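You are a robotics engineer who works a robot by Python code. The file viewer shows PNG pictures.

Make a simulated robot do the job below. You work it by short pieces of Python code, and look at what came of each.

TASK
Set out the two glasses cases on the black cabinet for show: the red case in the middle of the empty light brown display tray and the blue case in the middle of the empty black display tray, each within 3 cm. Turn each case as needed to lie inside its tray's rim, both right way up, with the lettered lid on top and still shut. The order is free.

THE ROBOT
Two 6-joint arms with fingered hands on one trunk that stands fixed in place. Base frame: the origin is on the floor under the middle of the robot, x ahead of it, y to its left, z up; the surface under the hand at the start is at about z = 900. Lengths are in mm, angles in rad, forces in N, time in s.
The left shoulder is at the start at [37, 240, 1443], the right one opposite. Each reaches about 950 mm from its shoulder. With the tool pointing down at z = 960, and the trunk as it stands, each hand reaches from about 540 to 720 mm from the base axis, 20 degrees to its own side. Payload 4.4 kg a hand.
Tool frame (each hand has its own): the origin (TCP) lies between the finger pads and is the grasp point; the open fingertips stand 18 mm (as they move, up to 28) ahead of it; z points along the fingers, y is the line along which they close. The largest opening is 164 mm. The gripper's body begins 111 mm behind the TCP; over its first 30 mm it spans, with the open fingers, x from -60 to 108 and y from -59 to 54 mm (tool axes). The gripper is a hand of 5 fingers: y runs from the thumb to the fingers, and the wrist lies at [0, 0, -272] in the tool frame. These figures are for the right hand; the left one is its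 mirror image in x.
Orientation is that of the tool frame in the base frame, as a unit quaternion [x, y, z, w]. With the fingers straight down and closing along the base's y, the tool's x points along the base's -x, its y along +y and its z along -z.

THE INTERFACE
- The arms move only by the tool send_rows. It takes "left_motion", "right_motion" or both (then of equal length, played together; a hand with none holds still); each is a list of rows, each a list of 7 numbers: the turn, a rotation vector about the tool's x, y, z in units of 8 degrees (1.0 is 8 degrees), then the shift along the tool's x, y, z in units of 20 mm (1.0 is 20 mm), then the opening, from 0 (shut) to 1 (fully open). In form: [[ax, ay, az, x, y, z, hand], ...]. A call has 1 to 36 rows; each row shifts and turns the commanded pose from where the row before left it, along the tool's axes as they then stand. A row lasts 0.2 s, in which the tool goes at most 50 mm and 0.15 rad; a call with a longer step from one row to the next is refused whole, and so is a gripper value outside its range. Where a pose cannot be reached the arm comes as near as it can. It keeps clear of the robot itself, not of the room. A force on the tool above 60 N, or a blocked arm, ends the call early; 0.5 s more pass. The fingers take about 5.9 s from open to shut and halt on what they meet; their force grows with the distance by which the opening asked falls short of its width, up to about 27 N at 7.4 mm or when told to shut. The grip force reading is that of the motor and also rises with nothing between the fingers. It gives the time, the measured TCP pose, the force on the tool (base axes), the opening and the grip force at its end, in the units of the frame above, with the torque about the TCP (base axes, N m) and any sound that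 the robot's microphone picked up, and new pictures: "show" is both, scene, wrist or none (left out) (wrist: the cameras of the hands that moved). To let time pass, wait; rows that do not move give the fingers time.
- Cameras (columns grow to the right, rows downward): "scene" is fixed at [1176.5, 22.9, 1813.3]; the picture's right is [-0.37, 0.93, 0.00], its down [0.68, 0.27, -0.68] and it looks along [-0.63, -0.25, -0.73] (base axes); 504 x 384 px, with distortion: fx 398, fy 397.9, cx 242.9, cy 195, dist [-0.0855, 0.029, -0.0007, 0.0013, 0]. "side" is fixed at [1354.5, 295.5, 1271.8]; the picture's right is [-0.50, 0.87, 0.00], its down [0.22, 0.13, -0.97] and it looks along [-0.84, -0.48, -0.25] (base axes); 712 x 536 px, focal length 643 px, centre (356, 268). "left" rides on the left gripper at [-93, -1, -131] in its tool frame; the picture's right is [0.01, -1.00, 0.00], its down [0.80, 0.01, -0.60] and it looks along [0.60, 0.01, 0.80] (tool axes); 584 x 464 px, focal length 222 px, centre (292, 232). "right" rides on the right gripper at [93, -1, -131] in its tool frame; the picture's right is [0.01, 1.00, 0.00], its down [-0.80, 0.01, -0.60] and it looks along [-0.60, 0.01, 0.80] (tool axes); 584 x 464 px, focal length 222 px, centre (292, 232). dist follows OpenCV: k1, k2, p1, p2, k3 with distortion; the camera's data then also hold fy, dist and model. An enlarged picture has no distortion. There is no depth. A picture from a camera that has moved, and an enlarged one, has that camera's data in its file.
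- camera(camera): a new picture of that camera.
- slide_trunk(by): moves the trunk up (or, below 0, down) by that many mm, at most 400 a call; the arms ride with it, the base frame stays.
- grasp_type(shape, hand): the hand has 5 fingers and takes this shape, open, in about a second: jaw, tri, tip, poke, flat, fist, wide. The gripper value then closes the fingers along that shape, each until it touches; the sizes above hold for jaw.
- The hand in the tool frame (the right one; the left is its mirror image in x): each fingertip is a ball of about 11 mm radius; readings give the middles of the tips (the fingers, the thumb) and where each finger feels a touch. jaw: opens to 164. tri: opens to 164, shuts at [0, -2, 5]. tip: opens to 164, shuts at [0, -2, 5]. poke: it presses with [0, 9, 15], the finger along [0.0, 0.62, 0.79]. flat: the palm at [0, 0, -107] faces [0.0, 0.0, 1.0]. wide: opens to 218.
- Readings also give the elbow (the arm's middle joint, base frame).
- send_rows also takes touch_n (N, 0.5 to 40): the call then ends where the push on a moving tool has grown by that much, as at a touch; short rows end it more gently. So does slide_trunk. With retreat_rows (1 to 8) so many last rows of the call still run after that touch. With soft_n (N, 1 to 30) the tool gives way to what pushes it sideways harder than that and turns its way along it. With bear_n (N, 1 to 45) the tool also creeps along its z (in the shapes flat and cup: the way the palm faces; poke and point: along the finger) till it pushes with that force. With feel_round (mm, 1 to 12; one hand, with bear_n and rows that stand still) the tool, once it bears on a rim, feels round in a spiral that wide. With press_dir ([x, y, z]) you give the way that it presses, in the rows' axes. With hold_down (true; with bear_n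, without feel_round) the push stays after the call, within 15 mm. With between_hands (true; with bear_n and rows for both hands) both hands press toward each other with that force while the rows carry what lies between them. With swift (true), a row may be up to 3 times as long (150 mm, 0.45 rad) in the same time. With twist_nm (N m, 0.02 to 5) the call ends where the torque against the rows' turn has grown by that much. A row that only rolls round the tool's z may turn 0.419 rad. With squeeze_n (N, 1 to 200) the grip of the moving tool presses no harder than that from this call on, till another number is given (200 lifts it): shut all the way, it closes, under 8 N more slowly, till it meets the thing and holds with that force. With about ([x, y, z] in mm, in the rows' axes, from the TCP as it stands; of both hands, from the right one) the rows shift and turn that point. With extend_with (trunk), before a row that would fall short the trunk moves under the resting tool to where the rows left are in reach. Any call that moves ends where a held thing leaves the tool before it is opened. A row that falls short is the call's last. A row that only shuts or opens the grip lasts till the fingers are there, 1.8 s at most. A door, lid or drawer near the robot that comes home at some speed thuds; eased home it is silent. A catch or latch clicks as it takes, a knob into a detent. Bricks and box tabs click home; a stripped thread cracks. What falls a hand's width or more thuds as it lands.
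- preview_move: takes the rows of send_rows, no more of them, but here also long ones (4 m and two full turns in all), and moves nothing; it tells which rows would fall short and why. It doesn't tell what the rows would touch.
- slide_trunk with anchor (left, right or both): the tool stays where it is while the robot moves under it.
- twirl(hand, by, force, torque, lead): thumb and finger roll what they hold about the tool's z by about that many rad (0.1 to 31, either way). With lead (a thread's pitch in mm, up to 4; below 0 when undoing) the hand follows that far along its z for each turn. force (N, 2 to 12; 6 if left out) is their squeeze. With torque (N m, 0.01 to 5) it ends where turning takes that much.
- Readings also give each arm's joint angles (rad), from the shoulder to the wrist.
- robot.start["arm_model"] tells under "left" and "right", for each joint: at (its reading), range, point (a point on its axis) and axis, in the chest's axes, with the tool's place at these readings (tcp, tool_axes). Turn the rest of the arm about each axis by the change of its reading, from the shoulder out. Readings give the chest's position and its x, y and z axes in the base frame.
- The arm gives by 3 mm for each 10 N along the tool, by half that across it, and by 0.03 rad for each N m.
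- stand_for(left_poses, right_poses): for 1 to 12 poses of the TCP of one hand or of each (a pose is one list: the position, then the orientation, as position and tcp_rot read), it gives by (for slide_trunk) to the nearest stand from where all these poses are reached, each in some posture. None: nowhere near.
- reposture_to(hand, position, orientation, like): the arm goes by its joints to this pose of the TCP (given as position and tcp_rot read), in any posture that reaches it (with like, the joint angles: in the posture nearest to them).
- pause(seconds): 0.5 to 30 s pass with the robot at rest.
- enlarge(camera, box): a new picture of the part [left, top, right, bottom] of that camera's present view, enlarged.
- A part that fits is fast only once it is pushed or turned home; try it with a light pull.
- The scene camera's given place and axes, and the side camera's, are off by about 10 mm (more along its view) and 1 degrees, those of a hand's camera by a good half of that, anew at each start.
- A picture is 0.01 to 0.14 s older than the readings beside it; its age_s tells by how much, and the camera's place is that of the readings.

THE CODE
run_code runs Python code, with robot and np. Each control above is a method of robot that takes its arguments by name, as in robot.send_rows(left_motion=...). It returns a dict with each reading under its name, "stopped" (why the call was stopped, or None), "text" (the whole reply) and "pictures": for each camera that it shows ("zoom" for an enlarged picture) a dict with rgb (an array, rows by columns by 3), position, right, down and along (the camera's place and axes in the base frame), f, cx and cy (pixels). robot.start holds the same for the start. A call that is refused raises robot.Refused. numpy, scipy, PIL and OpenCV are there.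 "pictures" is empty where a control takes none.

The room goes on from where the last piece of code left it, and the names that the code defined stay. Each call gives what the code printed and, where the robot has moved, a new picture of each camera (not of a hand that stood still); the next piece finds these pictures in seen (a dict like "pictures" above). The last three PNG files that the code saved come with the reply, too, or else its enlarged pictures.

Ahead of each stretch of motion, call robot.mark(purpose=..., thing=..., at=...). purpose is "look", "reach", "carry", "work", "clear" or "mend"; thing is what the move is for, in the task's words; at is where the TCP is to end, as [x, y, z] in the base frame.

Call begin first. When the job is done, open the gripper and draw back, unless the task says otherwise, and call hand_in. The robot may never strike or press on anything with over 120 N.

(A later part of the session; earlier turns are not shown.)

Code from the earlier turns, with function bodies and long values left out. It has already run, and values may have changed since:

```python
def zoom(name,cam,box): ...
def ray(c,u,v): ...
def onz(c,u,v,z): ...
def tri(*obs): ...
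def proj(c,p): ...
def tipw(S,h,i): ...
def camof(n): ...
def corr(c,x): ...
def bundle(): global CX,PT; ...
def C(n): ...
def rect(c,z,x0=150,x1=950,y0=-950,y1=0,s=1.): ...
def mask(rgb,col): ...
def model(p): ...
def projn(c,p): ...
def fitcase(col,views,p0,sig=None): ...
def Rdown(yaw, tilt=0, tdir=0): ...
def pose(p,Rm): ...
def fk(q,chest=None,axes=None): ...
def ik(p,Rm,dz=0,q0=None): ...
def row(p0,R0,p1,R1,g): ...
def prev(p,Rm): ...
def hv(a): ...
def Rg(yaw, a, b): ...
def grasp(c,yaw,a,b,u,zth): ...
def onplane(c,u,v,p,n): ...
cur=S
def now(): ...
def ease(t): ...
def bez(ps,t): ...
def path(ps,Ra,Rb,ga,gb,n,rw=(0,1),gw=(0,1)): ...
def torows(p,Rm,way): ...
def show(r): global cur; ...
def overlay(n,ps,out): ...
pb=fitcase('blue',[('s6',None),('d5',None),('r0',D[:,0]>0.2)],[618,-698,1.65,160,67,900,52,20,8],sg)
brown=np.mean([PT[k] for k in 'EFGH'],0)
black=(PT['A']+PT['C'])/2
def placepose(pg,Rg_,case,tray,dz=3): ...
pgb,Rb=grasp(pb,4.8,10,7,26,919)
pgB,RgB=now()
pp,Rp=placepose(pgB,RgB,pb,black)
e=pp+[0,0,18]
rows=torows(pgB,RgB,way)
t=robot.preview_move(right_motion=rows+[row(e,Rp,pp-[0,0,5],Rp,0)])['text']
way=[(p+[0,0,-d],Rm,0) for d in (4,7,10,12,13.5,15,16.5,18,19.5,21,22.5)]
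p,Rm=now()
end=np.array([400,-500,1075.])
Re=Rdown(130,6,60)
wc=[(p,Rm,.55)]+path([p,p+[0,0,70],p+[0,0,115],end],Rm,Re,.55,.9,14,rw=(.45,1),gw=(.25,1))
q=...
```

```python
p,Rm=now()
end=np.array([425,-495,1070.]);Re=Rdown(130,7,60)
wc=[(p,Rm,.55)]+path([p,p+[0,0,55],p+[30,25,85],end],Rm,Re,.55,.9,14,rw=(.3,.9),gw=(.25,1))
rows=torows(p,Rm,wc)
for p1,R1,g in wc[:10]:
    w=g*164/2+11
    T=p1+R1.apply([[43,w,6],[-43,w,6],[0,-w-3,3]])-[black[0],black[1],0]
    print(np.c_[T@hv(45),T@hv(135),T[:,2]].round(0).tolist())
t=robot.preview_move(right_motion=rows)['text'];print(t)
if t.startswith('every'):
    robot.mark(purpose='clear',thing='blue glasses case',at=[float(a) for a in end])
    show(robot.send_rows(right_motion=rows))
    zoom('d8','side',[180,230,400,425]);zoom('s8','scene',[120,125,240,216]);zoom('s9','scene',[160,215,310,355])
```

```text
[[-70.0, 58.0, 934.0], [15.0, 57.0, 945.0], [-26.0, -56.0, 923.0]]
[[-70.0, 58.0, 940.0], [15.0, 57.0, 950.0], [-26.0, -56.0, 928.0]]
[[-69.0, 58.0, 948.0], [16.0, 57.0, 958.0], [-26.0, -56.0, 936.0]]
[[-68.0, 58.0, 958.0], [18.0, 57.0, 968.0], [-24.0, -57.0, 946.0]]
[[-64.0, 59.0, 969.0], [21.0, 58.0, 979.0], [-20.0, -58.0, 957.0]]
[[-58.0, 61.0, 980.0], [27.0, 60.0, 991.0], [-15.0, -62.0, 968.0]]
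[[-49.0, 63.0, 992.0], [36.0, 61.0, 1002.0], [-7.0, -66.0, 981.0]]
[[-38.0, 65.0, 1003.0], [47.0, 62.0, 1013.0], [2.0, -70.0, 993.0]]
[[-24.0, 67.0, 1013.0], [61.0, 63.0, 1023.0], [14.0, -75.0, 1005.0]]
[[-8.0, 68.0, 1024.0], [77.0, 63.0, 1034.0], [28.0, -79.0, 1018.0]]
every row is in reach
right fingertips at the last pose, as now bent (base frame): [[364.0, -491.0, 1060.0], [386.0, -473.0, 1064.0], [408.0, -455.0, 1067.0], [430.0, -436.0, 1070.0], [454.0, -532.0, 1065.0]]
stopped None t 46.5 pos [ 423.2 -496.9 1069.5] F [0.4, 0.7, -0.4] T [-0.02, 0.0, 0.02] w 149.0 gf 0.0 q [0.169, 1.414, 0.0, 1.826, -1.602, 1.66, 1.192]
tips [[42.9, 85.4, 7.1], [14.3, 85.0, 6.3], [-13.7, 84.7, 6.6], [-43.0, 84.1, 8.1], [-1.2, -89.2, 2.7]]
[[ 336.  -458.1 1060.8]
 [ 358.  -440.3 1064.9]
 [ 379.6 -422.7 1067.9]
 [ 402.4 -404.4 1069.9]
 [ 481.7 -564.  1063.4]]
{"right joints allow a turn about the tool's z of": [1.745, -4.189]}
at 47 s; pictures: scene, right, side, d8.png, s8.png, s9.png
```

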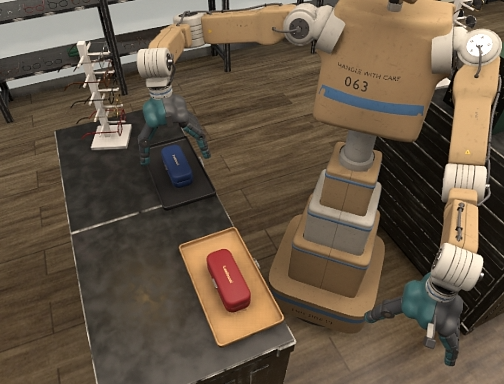

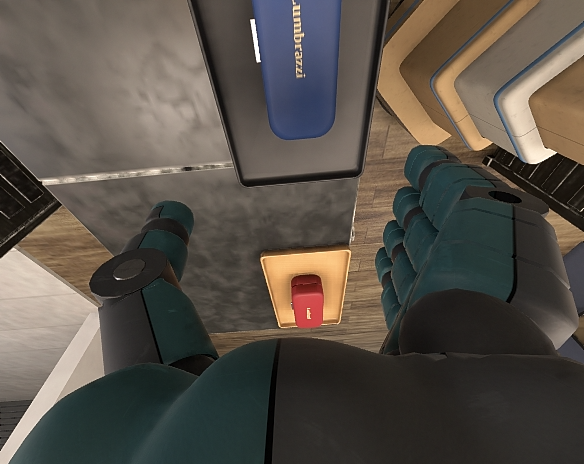

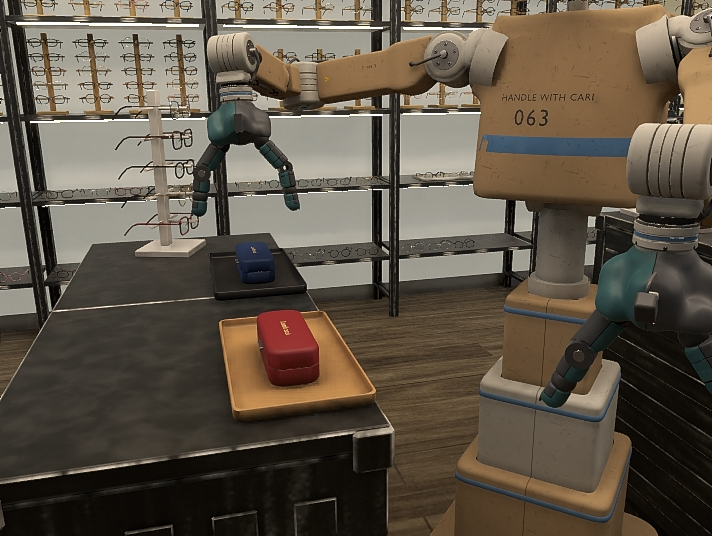

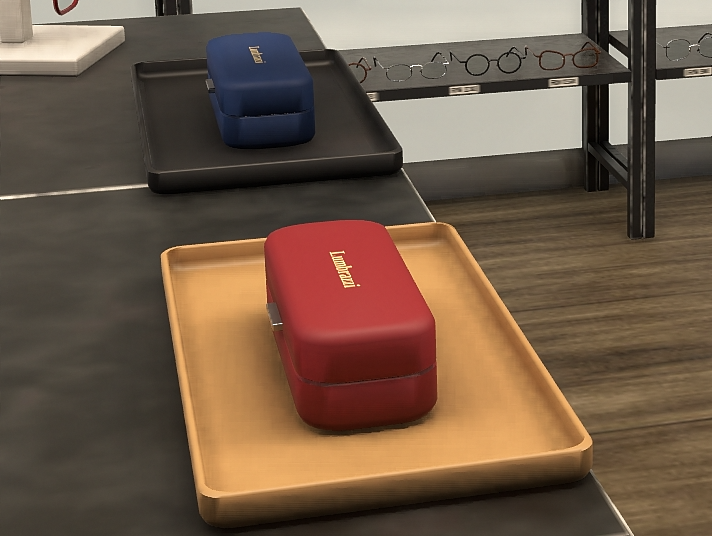

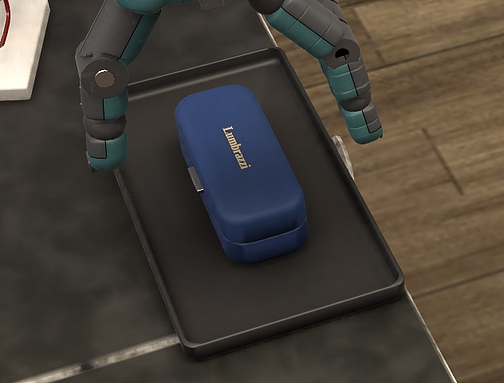

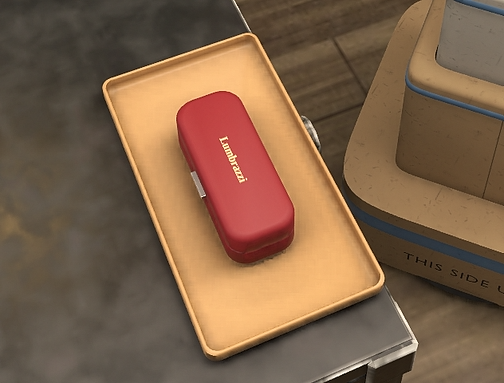

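```python
r_,e1=tri((C('s9'),233,159),(C('d8'),344,269));b_,e2=tri((C('s8'),237,148),(C('d8'),257,55))
bk=(onz(C('s8'),278,47,916)+onz(C('s8'),188,349,916))/2
print(r_,e1,np.linalg.norm((r_-brown)[:2]));print(b_,e2,np.linalg.norm((b_-black)[:2]),np.linalg.norm((b_-bk)[:2]))
```

```text
[ 680.87761161 -218.72927021  955.136027  ] [0.3, 0.3] 4.3771776982626704
[ 342.63054801 -549.75427474  954.97834217] [0.0, 0.0] 4.6592094331564295 4.725469929826786
at 47 s; pictures: none, as the robot has not moved
```

Request:
hand_in()

```text
Handed in.
```

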